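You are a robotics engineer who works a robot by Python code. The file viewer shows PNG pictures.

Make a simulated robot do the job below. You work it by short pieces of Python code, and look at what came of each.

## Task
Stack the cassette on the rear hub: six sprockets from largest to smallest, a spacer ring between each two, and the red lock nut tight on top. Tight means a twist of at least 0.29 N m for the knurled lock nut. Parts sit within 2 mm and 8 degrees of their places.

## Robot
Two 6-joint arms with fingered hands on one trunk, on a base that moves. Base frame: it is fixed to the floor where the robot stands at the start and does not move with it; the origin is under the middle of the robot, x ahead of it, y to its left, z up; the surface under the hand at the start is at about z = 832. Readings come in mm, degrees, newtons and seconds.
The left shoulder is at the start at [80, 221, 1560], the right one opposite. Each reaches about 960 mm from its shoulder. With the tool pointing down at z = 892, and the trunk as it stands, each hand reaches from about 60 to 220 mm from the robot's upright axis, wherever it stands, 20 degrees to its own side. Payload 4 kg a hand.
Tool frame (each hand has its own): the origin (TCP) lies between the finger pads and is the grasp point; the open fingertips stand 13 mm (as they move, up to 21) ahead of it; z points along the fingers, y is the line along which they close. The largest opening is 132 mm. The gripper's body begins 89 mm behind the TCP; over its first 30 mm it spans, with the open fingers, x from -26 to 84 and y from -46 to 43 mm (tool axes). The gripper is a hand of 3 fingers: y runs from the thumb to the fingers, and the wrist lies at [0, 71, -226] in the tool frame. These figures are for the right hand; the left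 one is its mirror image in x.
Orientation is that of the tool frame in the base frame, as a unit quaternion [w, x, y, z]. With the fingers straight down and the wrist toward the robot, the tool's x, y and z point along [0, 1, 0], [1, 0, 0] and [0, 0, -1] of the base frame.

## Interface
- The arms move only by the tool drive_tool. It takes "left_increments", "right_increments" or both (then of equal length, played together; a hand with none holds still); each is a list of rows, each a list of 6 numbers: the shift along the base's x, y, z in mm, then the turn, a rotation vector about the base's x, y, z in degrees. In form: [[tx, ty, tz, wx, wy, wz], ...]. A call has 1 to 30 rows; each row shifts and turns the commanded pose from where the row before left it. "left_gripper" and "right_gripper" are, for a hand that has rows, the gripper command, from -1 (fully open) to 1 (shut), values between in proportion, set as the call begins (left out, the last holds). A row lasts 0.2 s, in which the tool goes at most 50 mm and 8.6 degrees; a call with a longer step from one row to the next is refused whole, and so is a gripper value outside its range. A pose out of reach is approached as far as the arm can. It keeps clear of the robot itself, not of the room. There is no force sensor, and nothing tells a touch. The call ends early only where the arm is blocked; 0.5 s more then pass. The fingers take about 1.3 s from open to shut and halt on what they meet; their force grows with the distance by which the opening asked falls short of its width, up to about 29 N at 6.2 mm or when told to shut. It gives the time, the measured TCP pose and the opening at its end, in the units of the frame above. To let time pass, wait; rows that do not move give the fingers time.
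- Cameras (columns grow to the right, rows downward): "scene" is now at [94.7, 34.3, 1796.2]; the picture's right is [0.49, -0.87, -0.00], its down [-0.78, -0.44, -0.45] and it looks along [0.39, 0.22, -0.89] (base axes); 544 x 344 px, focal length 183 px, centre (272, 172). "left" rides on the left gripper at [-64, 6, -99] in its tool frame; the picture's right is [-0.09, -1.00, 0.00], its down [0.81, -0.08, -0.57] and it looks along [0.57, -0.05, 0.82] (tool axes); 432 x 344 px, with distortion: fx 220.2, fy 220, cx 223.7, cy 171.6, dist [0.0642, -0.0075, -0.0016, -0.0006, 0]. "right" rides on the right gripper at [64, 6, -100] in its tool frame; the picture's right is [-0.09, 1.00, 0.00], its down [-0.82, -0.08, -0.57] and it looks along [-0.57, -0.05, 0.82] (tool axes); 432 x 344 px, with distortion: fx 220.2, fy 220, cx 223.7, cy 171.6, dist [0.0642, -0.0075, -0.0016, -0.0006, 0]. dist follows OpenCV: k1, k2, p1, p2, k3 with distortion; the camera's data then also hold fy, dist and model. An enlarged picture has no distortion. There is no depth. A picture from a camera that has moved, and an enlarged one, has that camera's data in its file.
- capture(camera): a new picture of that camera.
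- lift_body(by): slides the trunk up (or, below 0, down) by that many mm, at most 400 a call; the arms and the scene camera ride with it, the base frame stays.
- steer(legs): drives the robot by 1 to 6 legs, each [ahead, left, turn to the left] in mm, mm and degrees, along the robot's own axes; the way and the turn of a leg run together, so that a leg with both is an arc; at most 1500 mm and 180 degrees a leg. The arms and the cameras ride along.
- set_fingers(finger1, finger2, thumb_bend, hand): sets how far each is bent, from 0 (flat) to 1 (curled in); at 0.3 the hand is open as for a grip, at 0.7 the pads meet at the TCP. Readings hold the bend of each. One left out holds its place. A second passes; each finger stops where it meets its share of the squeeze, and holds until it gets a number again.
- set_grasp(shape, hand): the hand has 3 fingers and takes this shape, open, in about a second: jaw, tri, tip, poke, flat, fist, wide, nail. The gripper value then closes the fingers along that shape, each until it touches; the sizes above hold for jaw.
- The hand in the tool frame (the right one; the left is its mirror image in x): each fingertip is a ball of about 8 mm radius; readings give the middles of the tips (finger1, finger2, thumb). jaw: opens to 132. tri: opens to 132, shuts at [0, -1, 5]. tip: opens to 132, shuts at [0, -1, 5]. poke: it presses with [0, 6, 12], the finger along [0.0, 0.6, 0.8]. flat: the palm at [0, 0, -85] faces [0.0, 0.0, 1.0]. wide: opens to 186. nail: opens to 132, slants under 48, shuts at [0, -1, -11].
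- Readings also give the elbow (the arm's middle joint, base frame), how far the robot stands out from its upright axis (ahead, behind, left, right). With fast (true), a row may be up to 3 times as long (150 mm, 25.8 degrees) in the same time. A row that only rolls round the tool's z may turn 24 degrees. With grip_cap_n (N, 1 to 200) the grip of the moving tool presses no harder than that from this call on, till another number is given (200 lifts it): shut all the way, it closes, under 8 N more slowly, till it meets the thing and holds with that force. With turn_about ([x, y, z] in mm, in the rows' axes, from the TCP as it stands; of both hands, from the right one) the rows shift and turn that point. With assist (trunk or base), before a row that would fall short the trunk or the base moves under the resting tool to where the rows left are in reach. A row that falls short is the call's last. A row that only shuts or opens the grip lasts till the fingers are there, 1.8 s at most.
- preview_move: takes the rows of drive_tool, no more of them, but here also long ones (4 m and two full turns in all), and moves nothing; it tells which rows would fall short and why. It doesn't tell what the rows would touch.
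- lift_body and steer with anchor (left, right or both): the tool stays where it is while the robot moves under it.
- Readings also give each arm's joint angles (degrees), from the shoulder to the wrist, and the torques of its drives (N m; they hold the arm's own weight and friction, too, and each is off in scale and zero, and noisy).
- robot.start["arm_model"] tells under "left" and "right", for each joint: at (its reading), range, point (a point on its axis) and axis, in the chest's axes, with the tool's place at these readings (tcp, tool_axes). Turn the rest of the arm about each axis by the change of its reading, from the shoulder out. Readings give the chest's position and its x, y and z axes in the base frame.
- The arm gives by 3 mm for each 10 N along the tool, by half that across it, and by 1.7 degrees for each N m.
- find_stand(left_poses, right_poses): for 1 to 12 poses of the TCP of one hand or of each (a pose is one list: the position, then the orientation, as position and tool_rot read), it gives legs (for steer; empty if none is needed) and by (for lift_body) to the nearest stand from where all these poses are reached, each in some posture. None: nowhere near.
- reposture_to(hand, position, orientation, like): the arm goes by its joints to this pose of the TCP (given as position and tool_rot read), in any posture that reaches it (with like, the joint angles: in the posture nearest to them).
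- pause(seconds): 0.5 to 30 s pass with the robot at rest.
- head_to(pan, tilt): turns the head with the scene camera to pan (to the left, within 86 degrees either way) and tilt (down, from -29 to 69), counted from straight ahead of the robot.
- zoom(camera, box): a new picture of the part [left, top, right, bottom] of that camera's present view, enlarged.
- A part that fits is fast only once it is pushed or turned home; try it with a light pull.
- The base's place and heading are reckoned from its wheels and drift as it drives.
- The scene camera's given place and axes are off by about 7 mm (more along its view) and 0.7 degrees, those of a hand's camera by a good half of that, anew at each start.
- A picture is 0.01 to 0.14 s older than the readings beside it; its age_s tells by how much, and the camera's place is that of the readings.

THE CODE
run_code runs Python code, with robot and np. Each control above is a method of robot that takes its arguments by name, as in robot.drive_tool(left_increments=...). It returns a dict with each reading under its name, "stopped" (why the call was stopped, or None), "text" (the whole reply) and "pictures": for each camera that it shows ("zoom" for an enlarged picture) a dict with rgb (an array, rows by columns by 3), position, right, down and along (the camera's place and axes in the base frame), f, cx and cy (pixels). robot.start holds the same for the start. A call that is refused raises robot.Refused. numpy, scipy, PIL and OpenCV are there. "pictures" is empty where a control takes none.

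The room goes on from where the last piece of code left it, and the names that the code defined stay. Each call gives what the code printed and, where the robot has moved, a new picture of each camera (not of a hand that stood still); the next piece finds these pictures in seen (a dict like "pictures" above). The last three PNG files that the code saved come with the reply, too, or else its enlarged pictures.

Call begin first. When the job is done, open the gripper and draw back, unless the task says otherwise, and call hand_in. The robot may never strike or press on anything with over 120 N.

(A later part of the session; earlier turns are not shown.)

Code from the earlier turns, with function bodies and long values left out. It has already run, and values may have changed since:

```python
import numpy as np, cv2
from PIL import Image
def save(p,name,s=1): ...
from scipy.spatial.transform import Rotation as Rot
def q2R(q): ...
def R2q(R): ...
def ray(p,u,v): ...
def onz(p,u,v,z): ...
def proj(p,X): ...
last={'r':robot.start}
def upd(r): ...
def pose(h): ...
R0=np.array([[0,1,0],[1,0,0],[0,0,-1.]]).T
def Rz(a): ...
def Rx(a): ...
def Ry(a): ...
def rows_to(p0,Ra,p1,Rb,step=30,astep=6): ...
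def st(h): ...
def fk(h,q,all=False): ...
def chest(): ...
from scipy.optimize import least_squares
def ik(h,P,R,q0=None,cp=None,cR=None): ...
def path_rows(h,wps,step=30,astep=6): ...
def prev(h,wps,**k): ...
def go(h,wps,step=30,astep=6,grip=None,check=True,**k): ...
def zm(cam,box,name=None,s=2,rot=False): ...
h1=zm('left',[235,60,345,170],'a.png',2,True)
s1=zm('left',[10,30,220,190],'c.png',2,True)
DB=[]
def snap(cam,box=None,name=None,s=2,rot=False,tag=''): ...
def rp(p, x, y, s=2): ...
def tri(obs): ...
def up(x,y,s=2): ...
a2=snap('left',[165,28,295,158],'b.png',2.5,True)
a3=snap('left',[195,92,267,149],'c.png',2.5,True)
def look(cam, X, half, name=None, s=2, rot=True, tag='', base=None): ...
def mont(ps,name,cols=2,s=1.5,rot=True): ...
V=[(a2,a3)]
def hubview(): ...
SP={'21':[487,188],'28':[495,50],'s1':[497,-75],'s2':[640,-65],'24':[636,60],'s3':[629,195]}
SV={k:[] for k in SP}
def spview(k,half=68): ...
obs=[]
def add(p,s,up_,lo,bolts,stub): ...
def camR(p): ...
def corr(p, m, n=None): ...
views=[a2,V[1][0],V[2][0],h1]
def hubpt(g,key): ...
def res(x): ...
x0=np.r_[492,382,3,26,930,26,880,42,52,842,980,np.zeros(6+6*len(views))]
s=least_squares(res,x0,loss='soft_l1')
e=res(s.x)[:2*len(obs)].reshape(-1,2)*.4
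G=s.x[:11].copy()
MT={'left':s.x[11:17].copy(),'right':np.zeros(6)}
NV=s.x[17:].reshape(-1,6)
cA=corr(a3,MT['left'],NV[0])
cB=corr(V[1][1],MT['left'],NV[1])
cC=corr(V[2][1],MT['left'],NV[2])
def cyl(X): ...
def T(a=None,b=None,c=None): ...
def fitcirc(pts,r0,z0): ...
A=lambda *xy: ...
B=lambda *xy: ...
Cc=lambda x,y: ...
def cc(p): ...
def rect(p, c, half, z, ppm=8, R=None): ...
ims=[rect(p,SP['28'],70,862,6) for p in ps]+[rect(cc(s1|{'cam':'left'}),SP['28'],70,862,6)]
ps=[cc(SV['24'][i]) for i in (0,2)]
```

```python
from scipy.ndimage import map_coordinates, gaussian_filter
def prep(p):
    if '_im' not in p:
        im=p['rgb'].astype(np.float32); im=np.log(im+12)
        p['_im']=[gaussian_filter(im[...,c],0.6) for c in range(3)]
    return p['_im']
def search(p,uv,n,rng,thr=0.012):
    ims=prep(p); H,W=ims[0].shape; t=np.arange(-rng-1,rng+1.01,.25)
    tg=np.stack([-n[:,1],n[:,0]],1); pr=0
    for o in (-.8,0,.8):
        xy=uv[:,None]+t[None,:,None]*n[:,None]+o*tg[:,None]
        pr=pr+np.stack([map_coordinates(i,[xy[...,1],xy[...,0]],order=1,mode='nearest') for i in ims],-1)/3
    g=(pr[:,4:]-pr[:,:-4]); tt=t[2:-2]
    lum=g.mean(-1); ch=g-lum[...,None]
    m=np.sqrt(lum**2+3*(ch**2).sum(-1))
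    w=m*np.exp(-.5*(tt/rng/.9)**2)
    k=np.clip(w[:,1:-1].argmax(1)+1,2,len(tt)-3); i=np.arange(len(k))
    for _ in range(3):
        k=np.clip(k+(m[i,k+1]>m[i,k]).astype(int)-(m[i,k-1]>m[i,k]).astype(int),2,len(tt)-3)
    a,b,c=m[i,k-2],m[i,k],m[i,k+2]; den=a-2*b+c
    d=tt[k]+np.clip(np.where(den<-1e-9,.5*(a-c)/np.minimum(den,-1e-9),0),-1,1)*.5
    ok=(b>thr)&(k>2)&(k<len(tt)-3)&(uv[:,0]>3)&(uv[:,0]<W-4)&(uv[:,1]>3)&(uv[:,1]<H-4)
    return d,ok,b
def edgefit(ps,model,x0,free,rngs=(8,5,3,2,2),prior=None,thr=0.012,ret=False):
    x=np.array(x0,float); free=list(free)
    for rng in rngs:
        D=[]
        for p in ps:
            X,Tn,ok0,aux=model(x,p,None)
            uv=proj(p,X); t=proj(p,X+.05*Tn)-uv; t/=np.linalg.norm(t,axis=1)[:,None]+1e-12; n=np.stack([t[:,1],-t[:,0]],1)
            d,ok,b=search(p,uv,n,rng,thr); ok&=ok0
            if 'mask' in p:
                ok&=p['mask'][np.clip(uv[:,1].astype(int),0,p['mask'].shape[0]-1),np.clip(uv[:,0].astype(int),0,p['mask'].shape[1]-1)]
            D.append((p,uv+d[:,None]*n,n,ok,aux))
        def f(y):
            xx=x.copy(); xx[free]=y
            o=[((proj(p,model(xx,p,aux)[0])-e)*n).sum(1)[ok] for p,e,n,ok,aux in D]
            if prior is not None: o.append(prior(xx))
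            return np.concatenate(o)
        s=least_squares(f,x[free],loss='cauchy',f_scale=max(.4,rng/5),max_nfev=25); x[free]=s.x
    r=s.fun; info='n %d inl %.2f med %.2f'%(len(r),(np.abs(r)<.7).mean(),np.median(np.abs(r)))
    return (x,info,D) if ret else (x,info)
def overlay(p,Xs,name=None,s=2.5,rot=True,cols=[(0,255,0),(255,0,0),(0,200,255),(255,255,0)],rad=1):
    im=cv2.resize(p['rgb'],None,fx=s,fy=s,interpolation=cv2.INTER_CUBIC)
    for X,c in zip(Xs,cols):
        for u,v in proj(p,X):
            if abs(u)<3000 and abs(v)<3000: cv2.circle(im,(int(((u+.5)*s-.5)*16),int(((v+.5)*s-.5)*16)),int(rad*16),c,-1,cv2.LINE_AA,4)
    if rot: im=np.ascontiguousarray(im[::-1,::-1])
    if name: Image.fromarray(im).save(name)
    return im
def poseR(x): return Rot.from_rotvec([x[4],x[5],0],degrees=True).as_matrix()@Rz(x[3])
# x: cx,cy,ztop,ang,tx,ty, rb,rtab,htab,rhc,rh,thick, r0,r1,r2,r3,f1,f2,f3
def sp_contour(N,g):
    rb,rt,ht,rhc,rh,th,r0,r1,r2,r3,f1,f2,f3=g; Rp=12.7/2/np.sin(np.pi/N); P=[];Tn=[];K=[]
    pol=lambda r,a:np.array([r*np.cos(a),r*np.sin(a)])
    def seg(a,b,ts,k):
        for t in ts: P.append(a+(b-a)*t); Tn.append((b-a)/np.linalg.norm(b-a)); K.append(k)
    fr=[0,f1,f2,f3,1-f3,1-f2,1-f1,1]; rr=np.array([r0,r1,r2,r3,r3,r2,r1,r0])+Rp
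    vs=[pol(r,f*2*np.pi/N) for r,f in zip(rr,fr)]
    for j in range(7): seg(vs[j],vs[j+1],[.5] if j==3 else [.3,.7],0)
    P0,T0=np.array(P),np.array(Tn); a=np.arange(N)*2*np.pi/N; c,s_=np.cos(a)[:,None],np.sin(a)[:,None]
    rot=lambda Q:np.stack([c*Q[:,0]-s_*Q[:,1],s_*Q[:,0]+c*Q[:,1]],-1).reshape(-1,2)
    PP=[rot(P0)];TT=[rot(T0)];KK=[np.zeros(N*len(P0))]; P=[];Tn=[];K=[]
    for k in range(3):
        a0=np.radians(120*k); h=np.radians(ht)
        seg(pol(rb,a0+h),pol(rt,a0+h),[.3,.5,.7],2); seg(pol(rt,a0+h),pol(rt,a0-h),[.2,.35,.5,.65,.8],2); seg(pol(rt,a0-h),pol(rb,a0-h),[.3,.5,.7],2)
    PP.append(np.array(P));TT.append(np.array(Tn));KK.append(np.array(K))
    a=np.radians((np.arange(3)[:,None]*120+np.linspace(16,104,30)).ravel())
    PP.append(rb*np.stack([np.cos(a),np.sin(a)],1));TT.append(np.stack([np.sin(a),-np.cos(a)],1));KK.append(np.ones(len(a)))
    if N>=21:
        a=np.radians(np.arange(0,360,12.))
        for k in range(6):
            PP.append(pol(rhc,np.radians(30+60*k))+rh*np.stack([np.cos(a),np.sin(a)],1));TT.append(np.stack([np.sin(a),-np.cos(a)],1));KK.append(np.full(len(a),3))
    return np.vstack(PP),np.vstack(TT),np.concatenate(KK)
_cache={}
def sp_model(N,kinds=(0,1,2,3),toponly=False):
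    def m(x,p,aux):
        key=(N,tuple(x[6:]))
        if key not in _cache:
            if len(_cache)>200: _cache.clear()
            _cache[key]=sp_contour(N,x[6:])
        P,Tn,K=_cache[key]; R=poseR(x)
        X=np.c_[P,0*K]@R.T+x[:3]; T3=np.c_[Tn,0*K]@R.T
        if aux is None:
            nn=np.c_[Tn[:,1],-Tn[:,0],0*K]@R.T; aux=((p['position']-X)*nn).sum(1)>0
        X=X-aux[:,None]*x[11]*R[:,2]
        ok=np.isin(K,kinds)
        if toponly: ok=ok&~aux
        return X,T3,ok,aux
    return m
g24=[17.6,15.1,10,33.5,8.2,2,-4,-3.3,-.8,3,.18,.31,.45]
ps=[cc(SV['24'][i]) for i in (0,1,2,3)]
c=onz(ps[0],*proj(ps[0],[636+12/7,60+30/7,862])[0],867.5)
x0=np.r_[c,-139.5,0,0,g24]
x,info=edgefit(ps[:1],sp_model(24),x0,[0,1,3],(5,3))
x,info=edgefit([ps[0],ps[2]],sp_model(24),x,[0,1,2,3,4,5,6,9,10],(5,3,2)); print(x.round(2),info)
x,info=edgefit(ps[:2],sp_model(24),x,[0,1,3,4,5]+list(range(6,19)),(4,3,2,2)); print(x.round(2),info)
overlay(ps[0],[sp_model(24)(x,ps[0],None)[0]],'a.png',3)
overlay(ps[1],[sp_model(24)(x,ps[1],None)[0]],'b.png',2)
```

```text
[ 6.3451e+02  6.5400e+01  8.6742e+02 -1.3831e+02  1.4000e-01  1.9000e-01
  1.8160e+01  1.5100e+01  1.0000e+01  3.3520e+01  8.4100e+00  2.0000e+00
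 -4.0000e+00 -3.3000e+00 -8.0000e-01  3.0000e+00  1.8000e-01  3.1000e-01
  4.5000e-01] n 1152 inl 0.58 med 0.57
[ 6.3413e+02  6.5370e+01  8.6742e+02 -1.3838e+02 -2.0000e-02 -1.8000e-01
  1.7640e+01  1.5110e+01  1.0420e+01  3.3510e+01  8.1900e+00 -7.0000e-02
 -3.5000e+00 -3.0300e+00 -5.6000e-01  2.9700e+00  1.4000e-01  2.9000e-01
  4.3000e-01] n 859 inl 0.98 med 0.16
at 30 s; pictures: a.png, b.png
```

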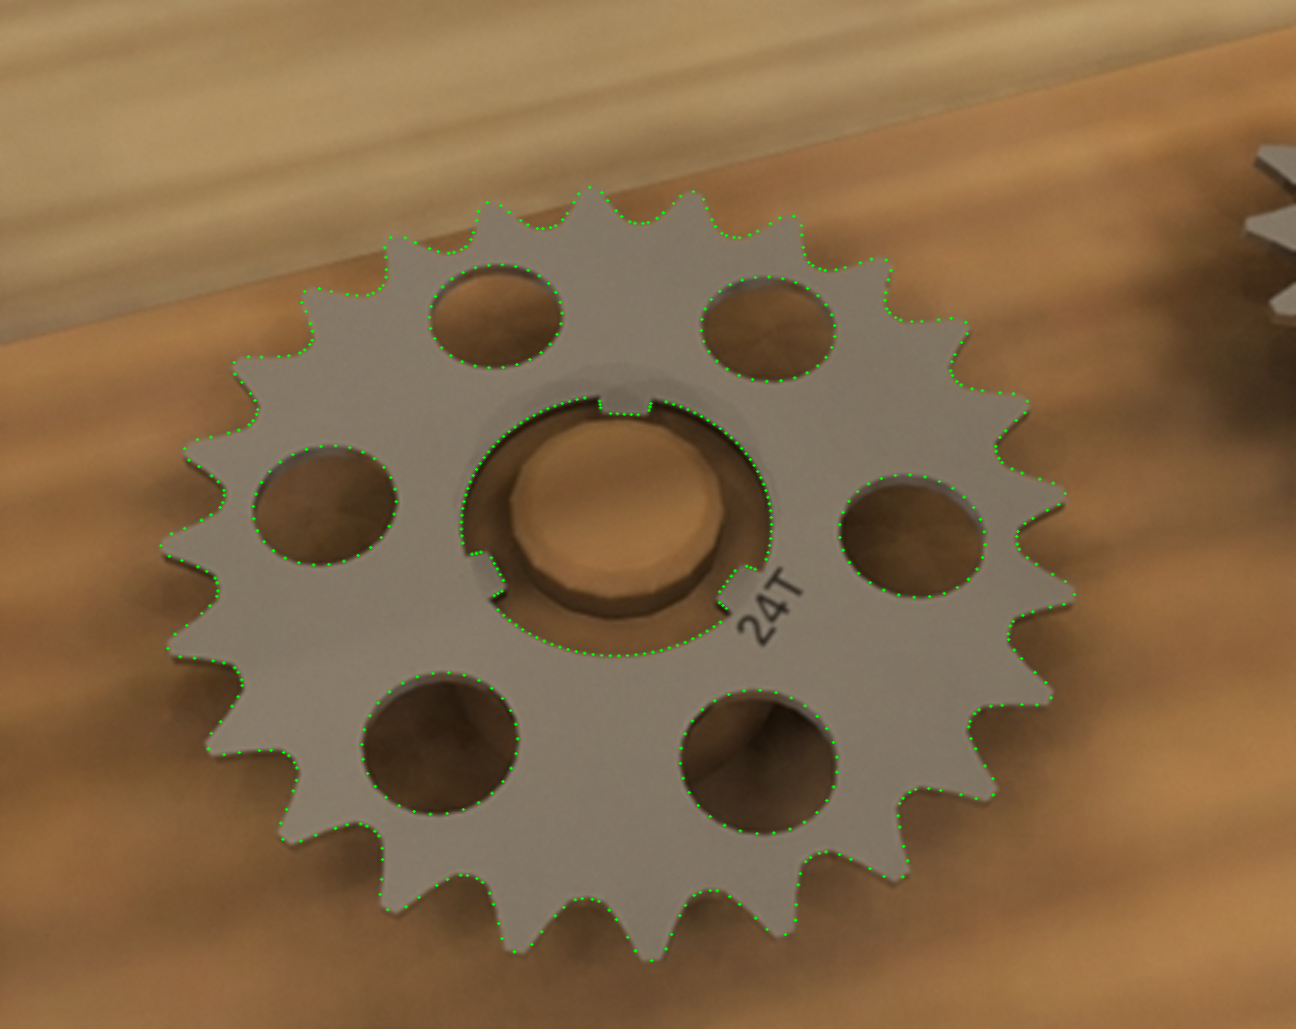

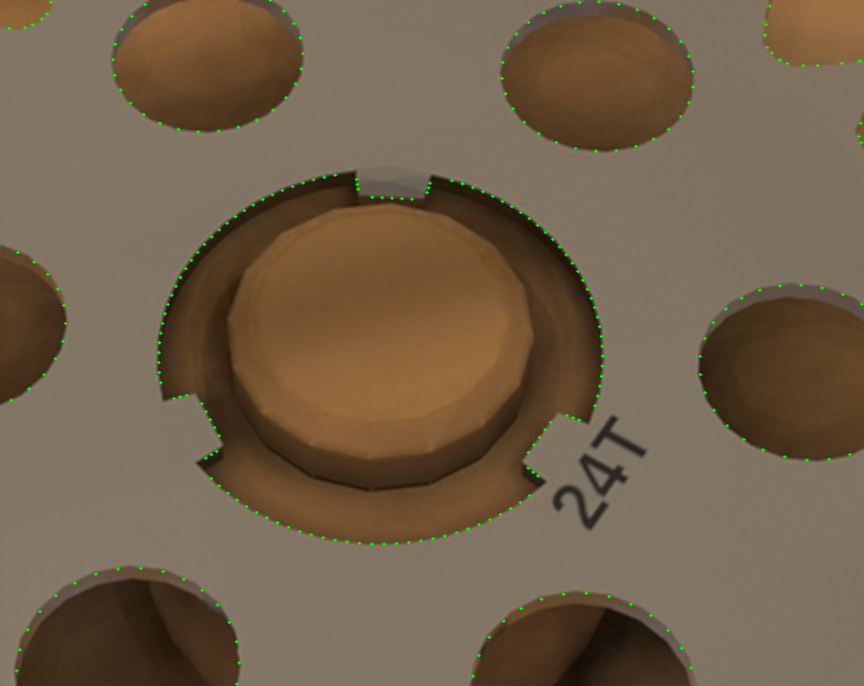

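```python
np.set_printoptions(suppress=True,linewidth=160)
gS=x[6:].copy(); gS[5]=0
SPX={24:x.copy()}
def geo(N):
    g=gS.copy()
    if N==28: g[3:5]=37.5,12
    if N==21: g[3:5]=30.4,5.2
    return g
def spinit(N,p,c,angs,z=867.4):
    best=None
    for a in angs:
        x,info,D=edgefit([p],sp_model(N),np.r_[c[0],c[1],z,a,0,0,geo(N)],[0,1,3],(10,6,3),ret=True)
        sc=float(info.split()[3])*int(info.split()[1])
        if best is None or sc>best[0]: best=(sc,x,info)
    return best[1:]
ims=[]
for N,k,i,c,a in [(28,'28',2,(495,55),-162),(21,'21',0,(487,192),-120),(16,'s3',0,(628,200),-76)]:
    ps=[cc(SV[k][i]),cc(SV[k][i+1])]
    x,info=spinit(N,ps[0],c,[a-4,a,a+4])
    x,info=edgefit(ps[:1],sp_model(N),x,[0,1,2,3,4,5]+([9,10] if N>20 else []),(4,3,2))
    x,info=edgefit(ps,sp_model(N),x,[0,1,2,3,4,5,6,7,8]+([9,10] if N>20 else []),(3,2,2))
    print(N,x[:11].round(2),info); SPX[N]=x
    ims.append(overlay(ps[0],[sp_model(N)(x,ps[0],None)[0]],None,1.5))
save(np.hstack(ims),'a.png')
Z=[[0]*6]
def grip(h,g,n=1,**k):
    r=upd(robot.drive_tool(**{h+'_increments':Z*n,h+'_gripper':g},**k)); print(g,'open',r[h+'_opening'],r[h+'_fingertips'],r[h+'_bend']); return r
for g in [-.8,-.6,-.4,-.2,0,.2,.4,.6,-1]: grip('left',g,2)
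```

```text
28 [ 493.74   56.56  866.88 -161.32    0.01   -0.14   17.66   15.11   10.26   37.54   12.16] n 823 inl 0.97 med 0.17
21 [ 485.28  191.58  867.6  -128.25    0.     -0.19   17.72   15.28    9.86   29.74    5.24] n 528 inl 0.91 med 0.16
16 [626.93 200.25 866.26 -69.33   0.17  -0.21  17.74  15.2   10.38  33.51   8.19] n 600 inl 0.99 med 0.15
-0.8 open 119.2 [[-11.6, 65.9, 5.5], [12.6, 66.4, 6.1], [0.1, -67.7, 4.8]] [0.35, 0.35, 0.34]
-0.6 open 103.8 [[-11.9, 61.1, 6.2], [11.9, 59.9, 4.6], [-0.7, -61.9, 3.2]] [0.38, 0.38, 0.38]
-0.4 open 93.1 [[-12.1, 53.5, 5.4], [11.5, 53.3, 5.0], [0.6, -55.5, 4.5]] [0.42, 0.42, 0.42]
-0.2 open 78.8 [[-11.6, 46.9, 5.4], [11.8, 46.5, 5.4], [0.0, -47.5, 3.3]] [0.46, 0.46, 0.46]
0 open 64.9 [[-11.9, 40.4, 4.2], [11.9, 40.8, 5.0], [0.1, -42.8, 3.9]] [0.5, 0.5, 0.5]
0.2 open 52.7 [[-12.5, 34.0, 5.1], [12.2, 33.9, 4.7], [-0.2, -35.1, 3.7]] [0.54, 0.54, 0.54]
0.4 open 39.2 [[-12.3, 26.4, 5.4], [11.9, 26.7, 4.2], [0.4, -29.6, 3.9]] [0.58, 0.58, 0.58]
0.6 open 26.6 [[-11.9, 20.4, 4.4], [11.4, 20.3, 4.7], [-1.0, -20.9, 3.9]] [0.62, 0.62, 0.62]
-1 open 131.6 [[-11.9, 73.7, 5.2], [12.2, 73.8, 4.8], [0.2, -74.8, 4.3]] [0.3, 0.3, 0.27]
at 42 s; pictures: scene, a.png
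```

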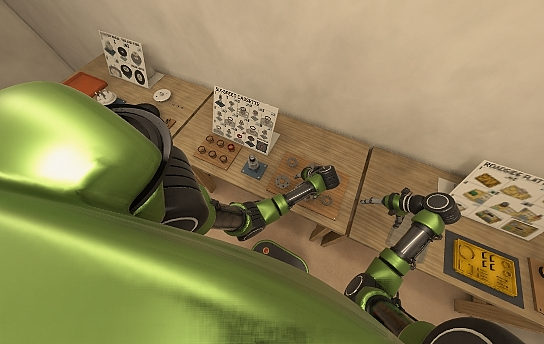

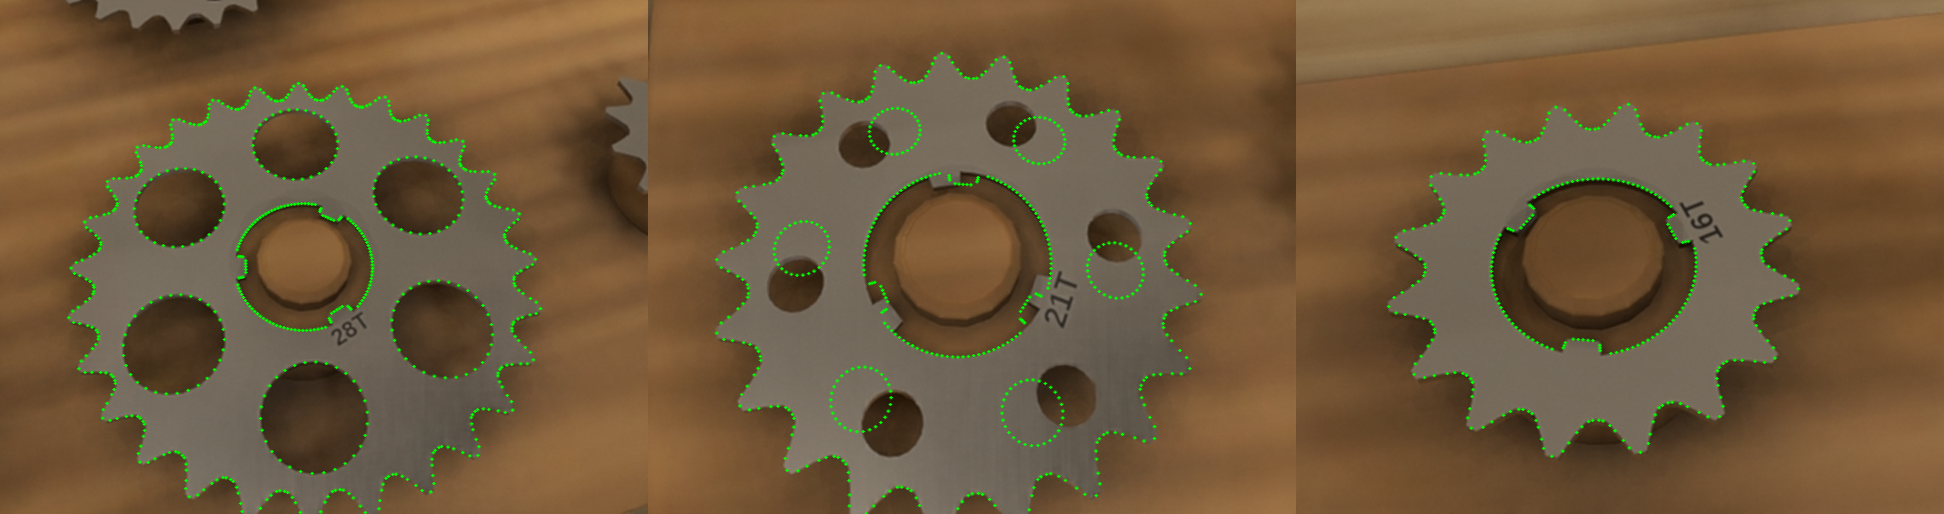

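```python
x=SPX[21].copy(); x[3]+=360/21
ps=[cc(SV['21'][0]),cc(SV['21'][1])]
x,info=edgefit(ps,sp_model(21),x,[0,1,2,3,4,5,6,7,8,9,10],(6,3,2,2)); print(x[:11].round(2),info); SPX[21]=x
r=go('left',[([480,200,1030],Rz(-100)@R0),([500,390,1030],Rz(-100)@R0)])
st('left')
p=look('left',[625,405,872],42,'a.png',3)
hubview()
def Rside(az,el=0,roll=0):
    z_=Rz(az)@Ry(-el)@np.array([1,0,0.]); x_=Rz(az)@Ry(-el)@np.array([0,0,1.])
    return np.array([x_,np.cross(z_,x_),z_]).T@Rz(roll)
for az in (60,75,90):
  for el in (0,-15):
    R=Rside(az,el); cam=np.array([492,387,1000])-240*np.array([np.cos(np.radians(az)),np.sin(np.radians(az)),0])
    P=cam-R@[64,6,-100]
    print(az,el,P.round(),ik('right',P,R)[0].round(),ik('right',P,R)[1].round(1))
st('right')
```

```text
[ 485.29  191.58  867.61 -111.12   -0.01   -0.18   17.71   15.03    5.97   29.74    5.14] n 569 inl 0.91 med 0.16
left t 45.2 p [ 498.   389.3 1028.7] z [-0.006 -0.001 -1.   ] y [-0.175 -0.985  0.003] open 131.6 q [13.7, 6.0, 0.0, 101.0, -36.0, -88.9, -119.0]
60 0 [417. 269. 936.] [-42.  26.   0.  12. 116. -69. -55.] 10.3
60 -15 [407. 251. 912.] [-42.  14.   0.  40.  99. -59. -26.] 0.0
75 0 [450. 253. 936.] [-33.  30.   0.  12.  95. -78. -45.] 33.7
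75 -15 [445. 234. 912.] [-32.  31.   0.  12.  86. -76. -35.] 11.9
90 0 [486. 247. 936.] [-28.  35.   0.  12.  81. -85. -39.] 68.4
90 -15 [486. 227. 912.] [-27.  36.   0.  12.  71. -82. -31.] 50.0
right t 45.2 p [ 478.9 -260.7 1040. ] z [ 0.     0.004 -1.   ] y [-0.177 -0.984 -0.004] open 131.9 q [16.1, 4.0, 0.0, 105.2, 42.6, -108.1, 98.3]
at 45 s; pictures: scene, left, a.png
```

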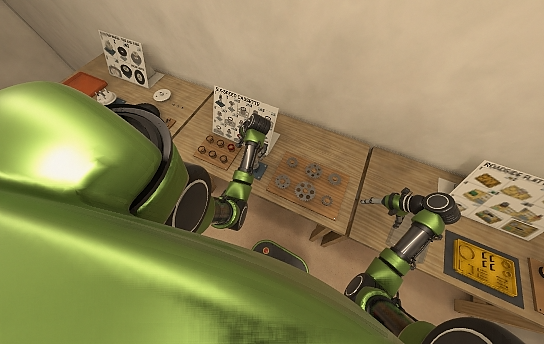

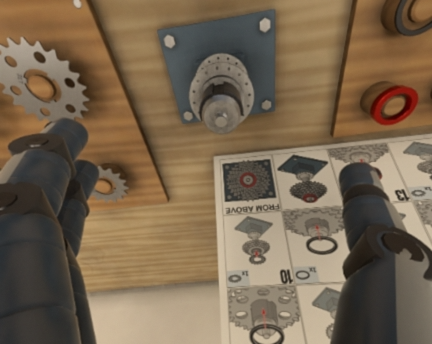

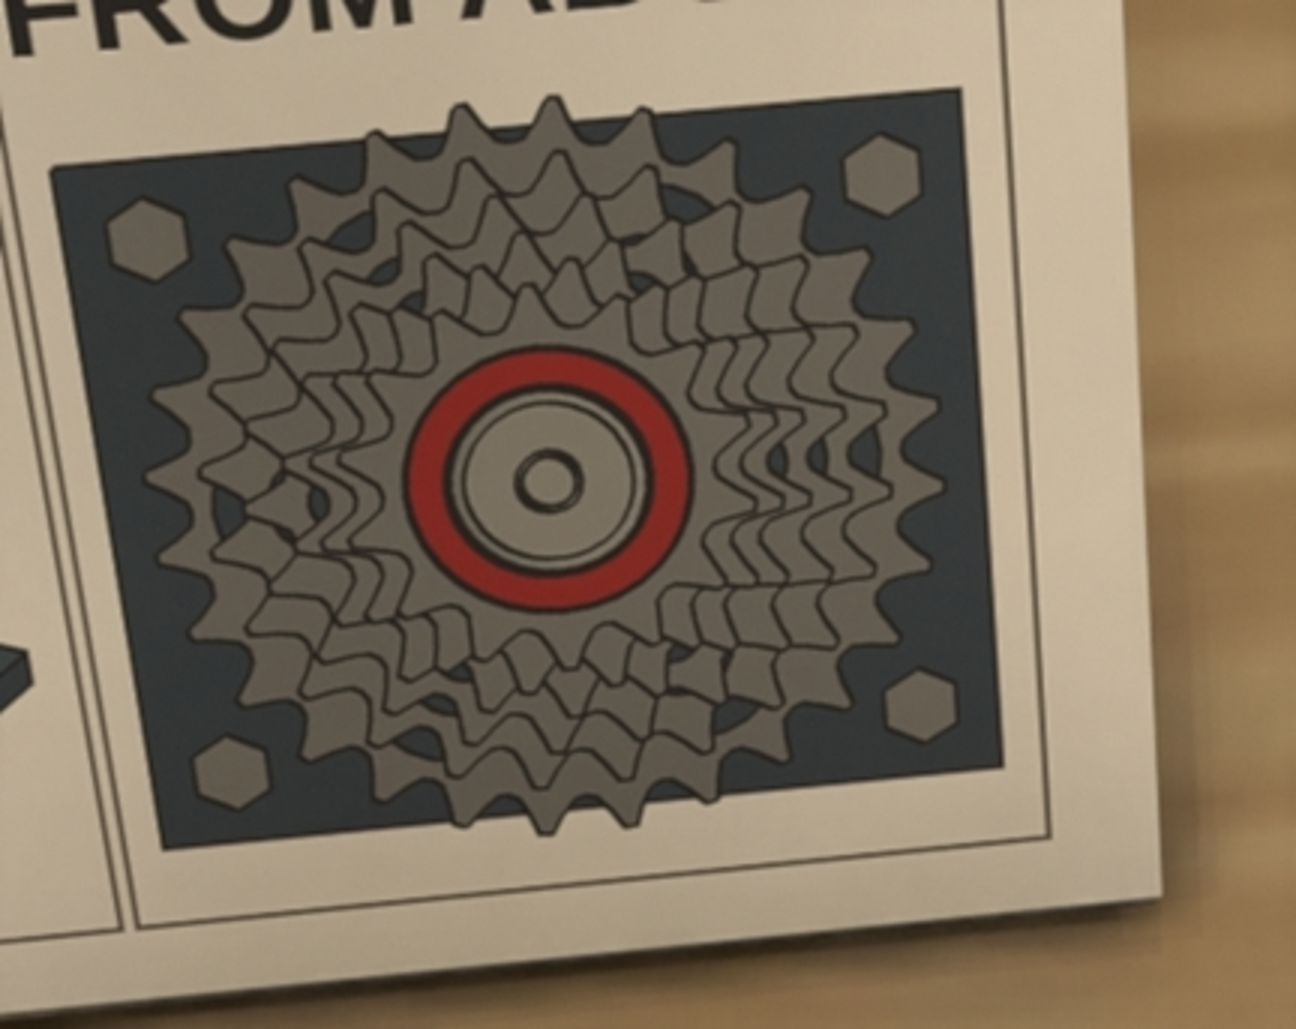

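```python
import inspect
_old_contour=sp_contour
def sp_contour(N,g):
    P,Tn,K=_old_contour(N,g); P=P.copy(); Tn=Tn.copy(); m=K==0; R=Rz(90)[:2,:2]
    P[m]=P[m]@R.T; Tn[m]=Tn[m]@R.T; return P,Tn,K
_cache.clear()
x=SPX[21].copy(); x[3]-=4.29; x[6:9]=17.6,15.1,10.3
x,info=edgefit(ps,sp_model(21),x,[0,1,2,3,4,5,6,7,8,9,10],(6,3,2,2)); print(x[:11].round(2),info); SPX[21]=x
CAL=[]
r=go('left',[([480,200,1030],Rz(-100)@R0),([490,56,950],Rz(-110)@R0)])
C28=np.array([493.7,56.5,867])
for R,d in [(Rz(-110),80),(Ry(-25)@Rz(-110),80),(Ry(20)@Rz(-120),80),(Rx(25)@Rz(-110),85),(Rx(-25)@Rz(-130),85),(Rz(-175),60),(Rz(-140),110),(Ry(-10)@Rz(-65),60),(Rz(-97),50)]:
    RR=R@R0; P=C28-RR[:,2]*d+RR[:,0]*5
    r=go('left',[(P,RR)])
    if r is None: continue
    p=look('left',C28,66,tag='cal'); CAL.append(p)
ims=[];FX=[]
for p in CAL:
    q=cc(p); x=SPX[28].copy()
    x,info=edgefit([q],sp_model(28),x,[0,1,2],(8,5)); x,info=edgefit([q],sp_model(28),x,range(6),(4,3,2,2)); FX.append(x)
    print(x[:6].round(2),info); ims.append(overlay(q,[sp_model(28)(x,q,None)[0]],None,1.2))
mont(ims,'a.png',3,1.2,False)
```

```text
[ 485.28  191.58  867.6  -115.4    -0.01   -0.2    17.71   15.15   10.29   30.54    5.18] n 706 inl 0.93 med 0.14
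[ 493.39   55.95  866.58 -161.36    0.11   -0.09] n 640 inl 0.99 med 0.09
[ 491.94   55.3   866.25 -161.32    0.01   -0.11] n 660 inl 0.99 med 0.11
[ 494.46   56.79  866.15 -161.32    0.01   -0.13] n 656 inl 1.00 med 0.09
[ 493.68   54.44  866.99 -161.43    0.08   -0.24] n 646 inl 1.00 med 0.10
[ 492.1    57.78  866.95 -161.3     0.06   -0.04] n 640 inl 0.99 med 0.12
[ 491.87   56.84  868.06 -161.36   -0.11    0.01] n 633 inl 1.00 med 0.12
[ 493.03   56.28  867.2  -161.31    0.09   -0.03] n 631 inl 1.00 med 0.07
[ 493.61   57.24  867.01 -161.26    0.03   -0.08] n 649 inl 0.98 med 0.11
[ 494.38   56.78  866.78 -161.37    0.09   -0.2 ] n 647 inl 0.99 med 0.09
at 66 s; pictures: scene, left, a.png
```

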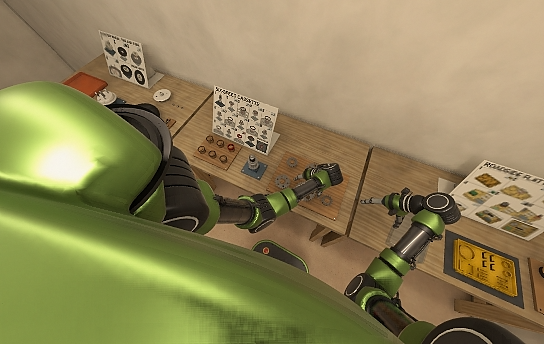

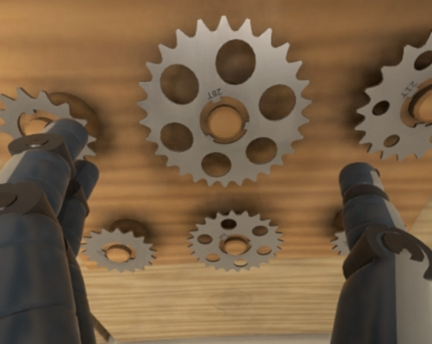

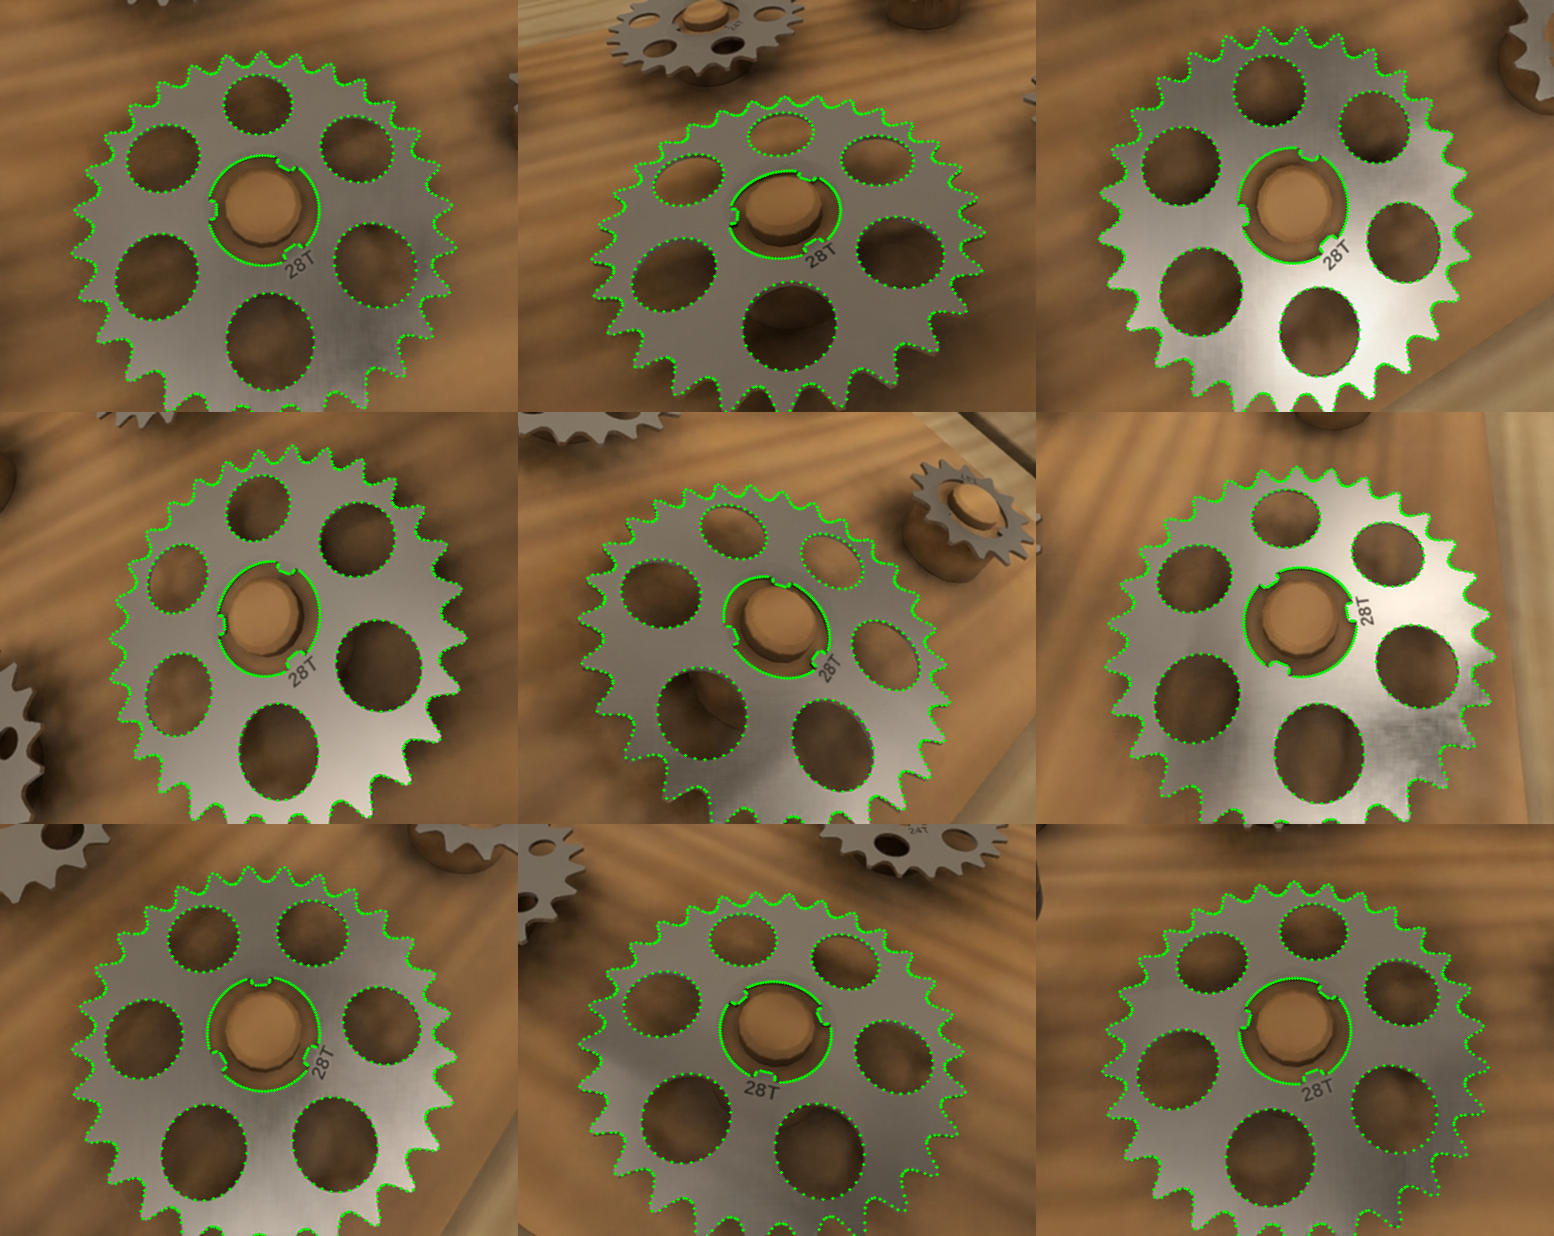

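```python
for p in CAL:
    print(((p['position']-p['P'])@p['R']).round(2), Rot.from_matrix(p['R'].T@camR(p)).as_rotvec(degrees=True).round(2))
loc=[]
for p,x in zip(CAL,FX):
    q=cc(p); C=camR(q); loc.append((C.T@(x[:3]-q['position']),C.T@poseR(x)))
def res2(y):
    m=y[:6]; out=[]
    for p,(t,Rr) in zip(CAL,loc):
        q=corr(p,m); C=camR(q)
        out+=list((q['position']+C@t*y[10]-y[6:9])/.4)+list(Rot.from_matrix(C@Rr@Rz(y[9]).T).as_rotvec(degrees=True)/.07)
    return np.r_[out,m[:3]/2.5,(y[10]-1)/.002]
s=least_squares(res2,np.r_[MT['left'],493,56,867,-161.3,1]); print(s.x.round(3)); print(np.sqrt(np.diag(np.linalg.inv(s.jac.T@s.jac))).round(3))
print((s.fun[:54].reshape(-1,6)*[.4,.4,.4,.07,.07,.07]).round(2))
```

```text
[-64.39   5.81 -98.65] [-26.46  28.98 -91.95]
[-63.44   5.25 -98.89] [-26.6   29.11 -91.96]
[-64.86   5.45 -98.96] [-26.41  29.16 -92.05]
[-64.42   5.26 -99.21] [-26.58  29.22 -91.94]
[-64.03   7.57 -98.68] [-26.52  29.07 -92.02]
[ -64.23    6.08 -100.11] [-26.47  29.06 -92.1 ]
[-63.44   5.26 -99.29] [-26.53  29.06 -92.16]
[-63.52   6.18 -99.2 ] [-26.54  29.05 -92.12]
[-63.45   4.08 -99.1 ] [-26.37  29.09 -91.93]
[   0.813   -4.969    1.582   -0.4      0.312    0.06   493.064   57.599  863.264 -161.503    1.   ]
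[0.292 0.392 0.521 0.023 0.055 0.069 0.266 0.265 0.484 0.085 0.002]
[[-0.08 -0.28 -0.41  0.07  0.02 -0.03]
 [ 0.06 -0.93 -0.57  0.04  0.01  0.01]
 [-0.    0.6  -0.57 -0.07 -0.01  0.04]
 [ 0.18 -0.34  0.93  0.03 -0.07 -0.03]
 [-0.89 -0.11 -0.29  0.06  0.    0.  ]
 [-0.12  0.15  1.06 -0.03  0.1  -0.03]
 [ 0.25  0.09  0.2   0.11  0.09  0.02]
 [-0.04  0.36 -0.14 -0.05 -0.03  0.06]
 [ 0.65  0.45 -0.2   0.02 -0.1  -0.04]]
at 66 s; pictures: none, as the robot has not moved
```

```python
LP=[p for p in DB if p['cam']=='left']
uniq={tuple(p['position']):p for p in LP}.values()
NOM={'left':(np.mean([(p['position']-p['P'])@p['R'] for p in uniq],0),Rot.from_matrix(np.array([p['R'].T@camR(p) for p in uniq])).mean().as_matrix())}
print(len(uniq),NOM)
def avg(p):
    h=p.get('cam')
    if h not in NOM or 'P' not in p: return p
    t,Rn=NOM[h]; q=dict(p); q['position']=.5*(p['position']+p['P']+p['R']@t)
    C=Rot.from_matrix(np.array([camR(p),p['R']@Rn])).mean().as_matrix(); q['right'],q['down'],q['along']=C.T; return q
def res2(y):
    m=y[:6]; out=[]
    for p,(t,Rr) in zip(CAL,loc):
        q=corr(avg(p),m); C=camR(q)
        out+=list((q['position']+C@t-y[6:9])/.35)+list(Rot.from_matrix(C@Rr@Rz(y[9]).T).as_rotvec(degrees=True)/.06)
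    return np.r_[out,m[:3]/2.5]
s=least_squares(res2,np.r_[MT['left'],493,56,867,-161.3]); print(s.x.round(3)); print((s.fun[:54].reshape(-1,6)*[.35,.35,.35,.06,.06,.06]).round(2))
M0=s.x[:6].copy(); C28=s.x[6:9].copy()
def res(x):
    g=x[:11]; m=x[11:17]; N=x[17:].reshape(-1,6); out=[]
    cs={id(p):corr(avg(p),m,N[i]) for i,p in enumerate(views)}
    for p,key,uv in obs: out+=list((proj(cs[id(p)],hubpt(g,key))[0]-uv)/0.25)
    return np.r_[out,(m[:3]-M0[:3])/.3,(m[3:]-M0[3:])/.05,(N[:,:3]/.35).ravel(),(N[:,3:]/.06).ravel()]
s=least_squares(res,np.r_[G,M0,np.zeros(24)],loss='soft_l1')
print(s.x[:11].round(2)); print(s.x[11:17].round(2)); print(s.x[17:].reshape(-1,6).round(2))
G=s.x[:11].copy(); MT['left']=s.x[11:17].copy(); NV=s.x[17:].reshape(-1,6)
def cc(p): return corr(avg(p),MT[p.get('cam','left')])
cA=corr(avg(a3),MT['left'],NV[0]); cB=corr(avg(V[1][1]),MT['left'],NV[1]); cC=corr(avg(V[2][1]),MT['left'],NV[2])
T((443,586),(493,574),(1054,371));T((606,590),(583,486),(1125,468));T((470,741),(491,670),(1051,504));T((612,745),(567,591),(1111,592))
fitcirc([A(535,457),A(304,250),A(763,250),A(535,38),B(380,495),B(380,156),Cc(1280,399)],13,970)
fitcirc([A(540,25),B(380,144),Cc(1285,59),A(273,270),A(797,270)],15,968)
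fitcirc([A(530,107),A(530,243),A(454,175),A(604,180)],4,978)
```

```text
18 {'left': (array([-64.03762799,   5.67714668, -99.28334535]), array([[-0.09268568,  0.81470553,  0.57241965],
       [-0.99569533, -0.07607732, -0.05294382],
       [ 0.00041453, -0.57486271,  0.81824977]]))}
[   0.614   -5.579    2.621   -0.395    0.377   -0.003  493.119   57.443  862.163 -161.412]
[[ 0.25 -0.2  -0.09  0.06 -0.02  0.02]
 [ 0.05 -0.87 -0.53  0.01  0.04  0.05]
 [-0.13  0.18 -0.48 -0.08  0.    0.02]
 [ 0.06 -0.01  0.82  0.03 -0.05  0.01]
 [-0.31  0.28 -0.23  0.07  0.04 -0.  ]
 [-0.06  0.07  0.62 -0.05  0.08 -0.06]
 [-0.09  0.27  0.17  0.13  0.06 -0.04]
 [-0.15  0.65 -0.16 -0.02 -0.02  0.02]
 [ 0.37 -0.36 -0.13 -0.04 -0.13 -0.01]]
[492.64 388.19   3.57  25.25 920.76  25.2  870.45  43.    53.   832.76 972.52]
[ 0.58 -5.53  2.66 -0.45  0.39 -0.01]
[[-0.06 -0.38  0.05  0.02 -0.01 -0.01]
 [ 0.16 -0.15 -0.28  0.02  0.03  0.02]
 [ 0.24  0.1   0.13  0.09  0.   -0.02]
 [-0.49  0.56  0.05 -0.03 -0.04  0.03]]
[ 16.94 164.61 955.4 ] [array([ 0.7, -1.6]), array([0.6, 1.9]), array([ 0.2, -0.1])]
[ 17.02 195.25 955.84] [array([ 0.4, -1.4]), array([0.4, 1.3]), array([0.1, 0.2])]
[ 16.96 165.01 928.64] [array([ 0.5, -1.2]), array([0.9, 1.9]), array([ 0.8, -0.5])]
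[ 16.98 194.82 928.95] [array([ 0.3, -0.9]), array([0.1, 0.7]), array([-0.2,  0.3])]
[ 12.64 965.09] 0.16
[ 14.54 963.18] 0.06
[  3.99 973.18] 0.1
at 66 s; pictures: none, as the robot has not moved
```

```python
HC=G[:2].copy(); HA=G[2]+180; ZSH=928.8; ZSP=955.8; ZTH=965.1; ZST=973.2
def ballsil(p,c,r=8):
    d=c-p['position']; L=np.linalg.norm(d); d/=L; e1=np.cross(d,[0,0,1.]); e1/=np.linalg.norm(e1); e2=np.cross(d,e1)
    a=np.radians(np.arange(0,360,8.)); return c-d*r*r/L+r*np.sqrt(1-r*r/L/L)*(np.outer(np.cos(a),e1)+np.outer(np.sin(a),e2))
def toolpose(q):
    # tool pose that goes with the corrected camera q
    h=q['cam']; t,Rn=NOM[h]; m=MT[h]
    R=camR(q)@Rot.from_rotvec(m[3:],degrees=True).as_matrix().T@Rn.T
    return q['position']-R@(t+Rn@m[:3]),R
grip('left',0.4,2)
P,R=pose('left'); p=look('left',P+R[:,2]*0,40); q=cc(p); P,R=toolpose(q)
tips=np.array([[-12,27.2,5],[12,27.2,5],[0,-28.2,4]])
overlay(q,[np.vstack([ballsil(q,P+R@t) for t in tips])],'a.png',3)
grip('left',-1,2);
```

```text
0.4 open 38.6 [[-12.8, 26.7, 4.8], [12.7, 27.0, 5.3], [-0.3, -27.9, 3.5]] [0.58, 0.58, 0.58]
-1 open 130.9 [[-12.1, 74.0, 5.2], [12.4, 73.7, 5.0], [0.3, -74.7, 3.6]] [0.3, 0.3, 0.31]
at 70 s; pictures: scene, a.png
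```

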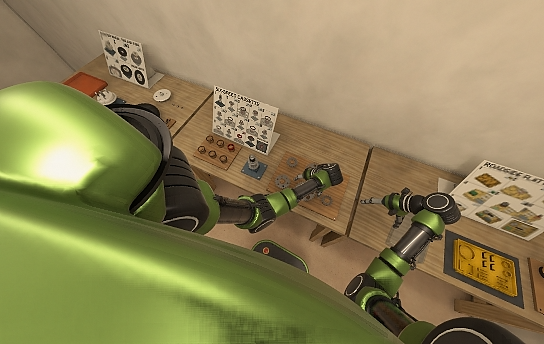

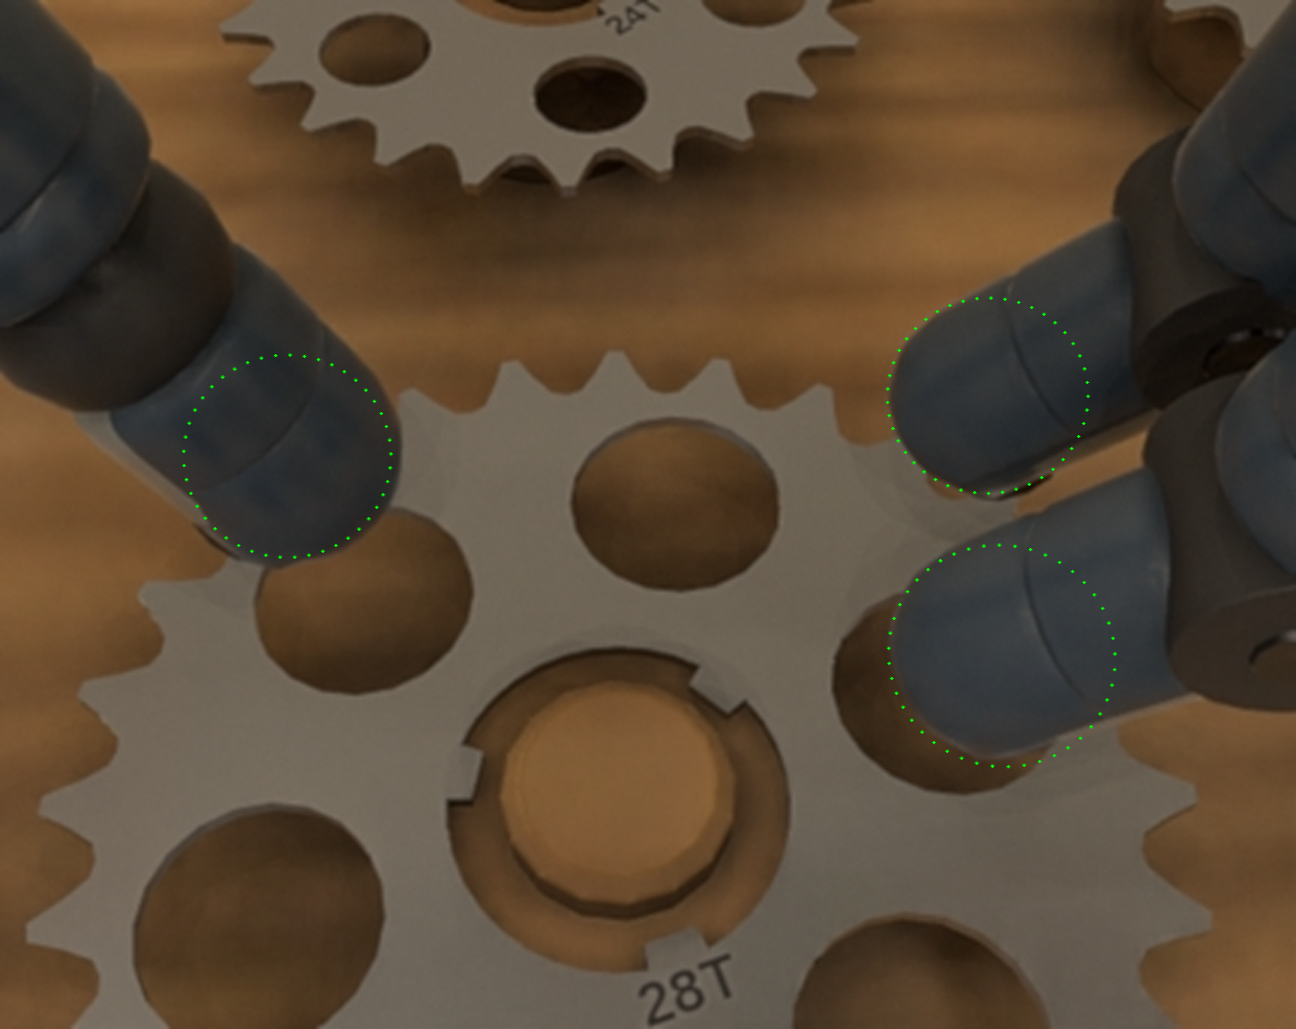

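```python
def yawof(R): return np.degrees(np.arctan2(R[1,1],R[0,1]))
def geo(N):
    g=gS.copy(); g[:3]=17.63,15.1,10.35
    if N==28: g[3:5]=37.54,12.16
    if N==21: g[3:5]=30.54,5.18
    return g
def fmask(q):
    # hide the fingers
    P,R=toolpose(q); m=np.ones(q['rgb'].shape[:2],np.uint8)
    for t in last['r'][q['cam']+'_fingertips']:
        t=np.array(t); o=abs(t[1]); sl=np.clip((100-o)/110,.15,.75)
        for k,rr in [(0,9),(8,9.5),(16,10.5),(24,12),(34,13),(46,14)]:
            c=P+R@(t+k*np.array([0,np.sign(t[1])*np.sin(sl),-np.cos(sl)]))
            cv2.fillConvexPoly(m,np.clip(proj(q,ballsil(q,c,rr)),-5000,5000).astype(np.int32),0)
    q['mask']=m>0; return q
def meas_sp(N,x0,name='a.png',rngs=(10,6),free=range(6),two=True,kinds=(0,1,2,3)):
    Rp=12.7/2/np.sin(np.pi/N)
    qs=[fmask(cc(look('left',x0[:3],Rp*1.0+6,tag='sp%d'%N)))]
    x=np.r_[x0[:6],geo(N)]; M=sp_model(N,kinds)
    if rngs: x,info=edgefit(qs,M,x,[0,1,2],rngs)
    x,info=edgefit(qs,M,x,free,(5,3,2))
    if two:
        qs.append(fmask(cc(look('left',x[:3],22,tag='spc%d'%N))))
    x,info=edgefit(qs,M,x,free,(3,2,2))
    P,R=toolpose(qs[0]); t=R.T@(x[:3]-P); Rr=R.T@poseR(x)
    print('sp',N,x[:6].round(2),info,'| in tool',t.round(2),'normal',(-Rr[:,2]).round(3),'yaw',yawof(R).round(1))
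    if name: mont([overlay(q,[M(x,q,None)[0]],None,2,rad=.8) for q in qs],name,2,2,False)
    return x,(t,Rr),qs
def rel(h,d=(0,0,0),w=(0,0,0),n=None,step=8,**k):
    d=np.array(d,float); w=np.array(w,float)
    if n is None: n=int(max(1,np.ceil(np.linalg.norm(d)/step),np.ceil(np.linalg.norm(w)/4)))
    return upd(robot.drive_tool(**{h+'_increments':[list(map(float,np.r_[d,w]/n))]*n},**k))
def goto_rel(q,Pt,Rt,**k):
    P,R=toolpose(q); d=np.array(Pt)-P; w=Rot.from_matrix(Rt@R.T).as_rotvec(degrees=True)
    print(' move',d.round(2),w.round(2)); return rel(q['cam'],d,w,**k)
x,th,qs=meas_sp(28,np.r_[C28,-161.4,0,0],None)
Rg=Rz(-97.1)@R0
goto_rel(qs[0],x[:3]+[0,0,20]+Rg@[0,.5,0],Rg)
x,th,qs=meas_sp(28,x,None)
goto_rel(qs[0],x[:3]+[0,0,3.5]+Rg@[0,.5,0],Rg,step=5)
x,th,qs=meas_sp(28,x)
```

```text
sp 28 [ 493.69   57.13  862.13 -161.41   -0.1    -0.22] n 787 inl 0.95 med 0.13 | in tool [-5.07 -1.86 54.33] normal [0.004 0.002 1.   ] yaw -96.7
 move [ -4.89   2.   -34.32] [-0.06 -0.   -0.42]
sp 28 [ 493.46   57.75  862.69 -161.39   -0.09   -0.11] n 794 inl 0.94 med 0.13 | in tool [-0.36 -0.5  18.99] normal [ 0.002 -0.003  1.   ] yaw -97.2
 move [ -0.37  -0.04 -15.49] [ 0.24 -0.04  0.05]
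sp 28 [ 493.04   56.98  862.49 -161.45   -0.02   -0.15] n 793 inl 0.94 med 0.15 | in tool [-0.97 -0.2   3.35] normal [ 0.002 -0.004  1.   ] yaw -97.2
at 72 s; pictures: scene, left, a.png
```

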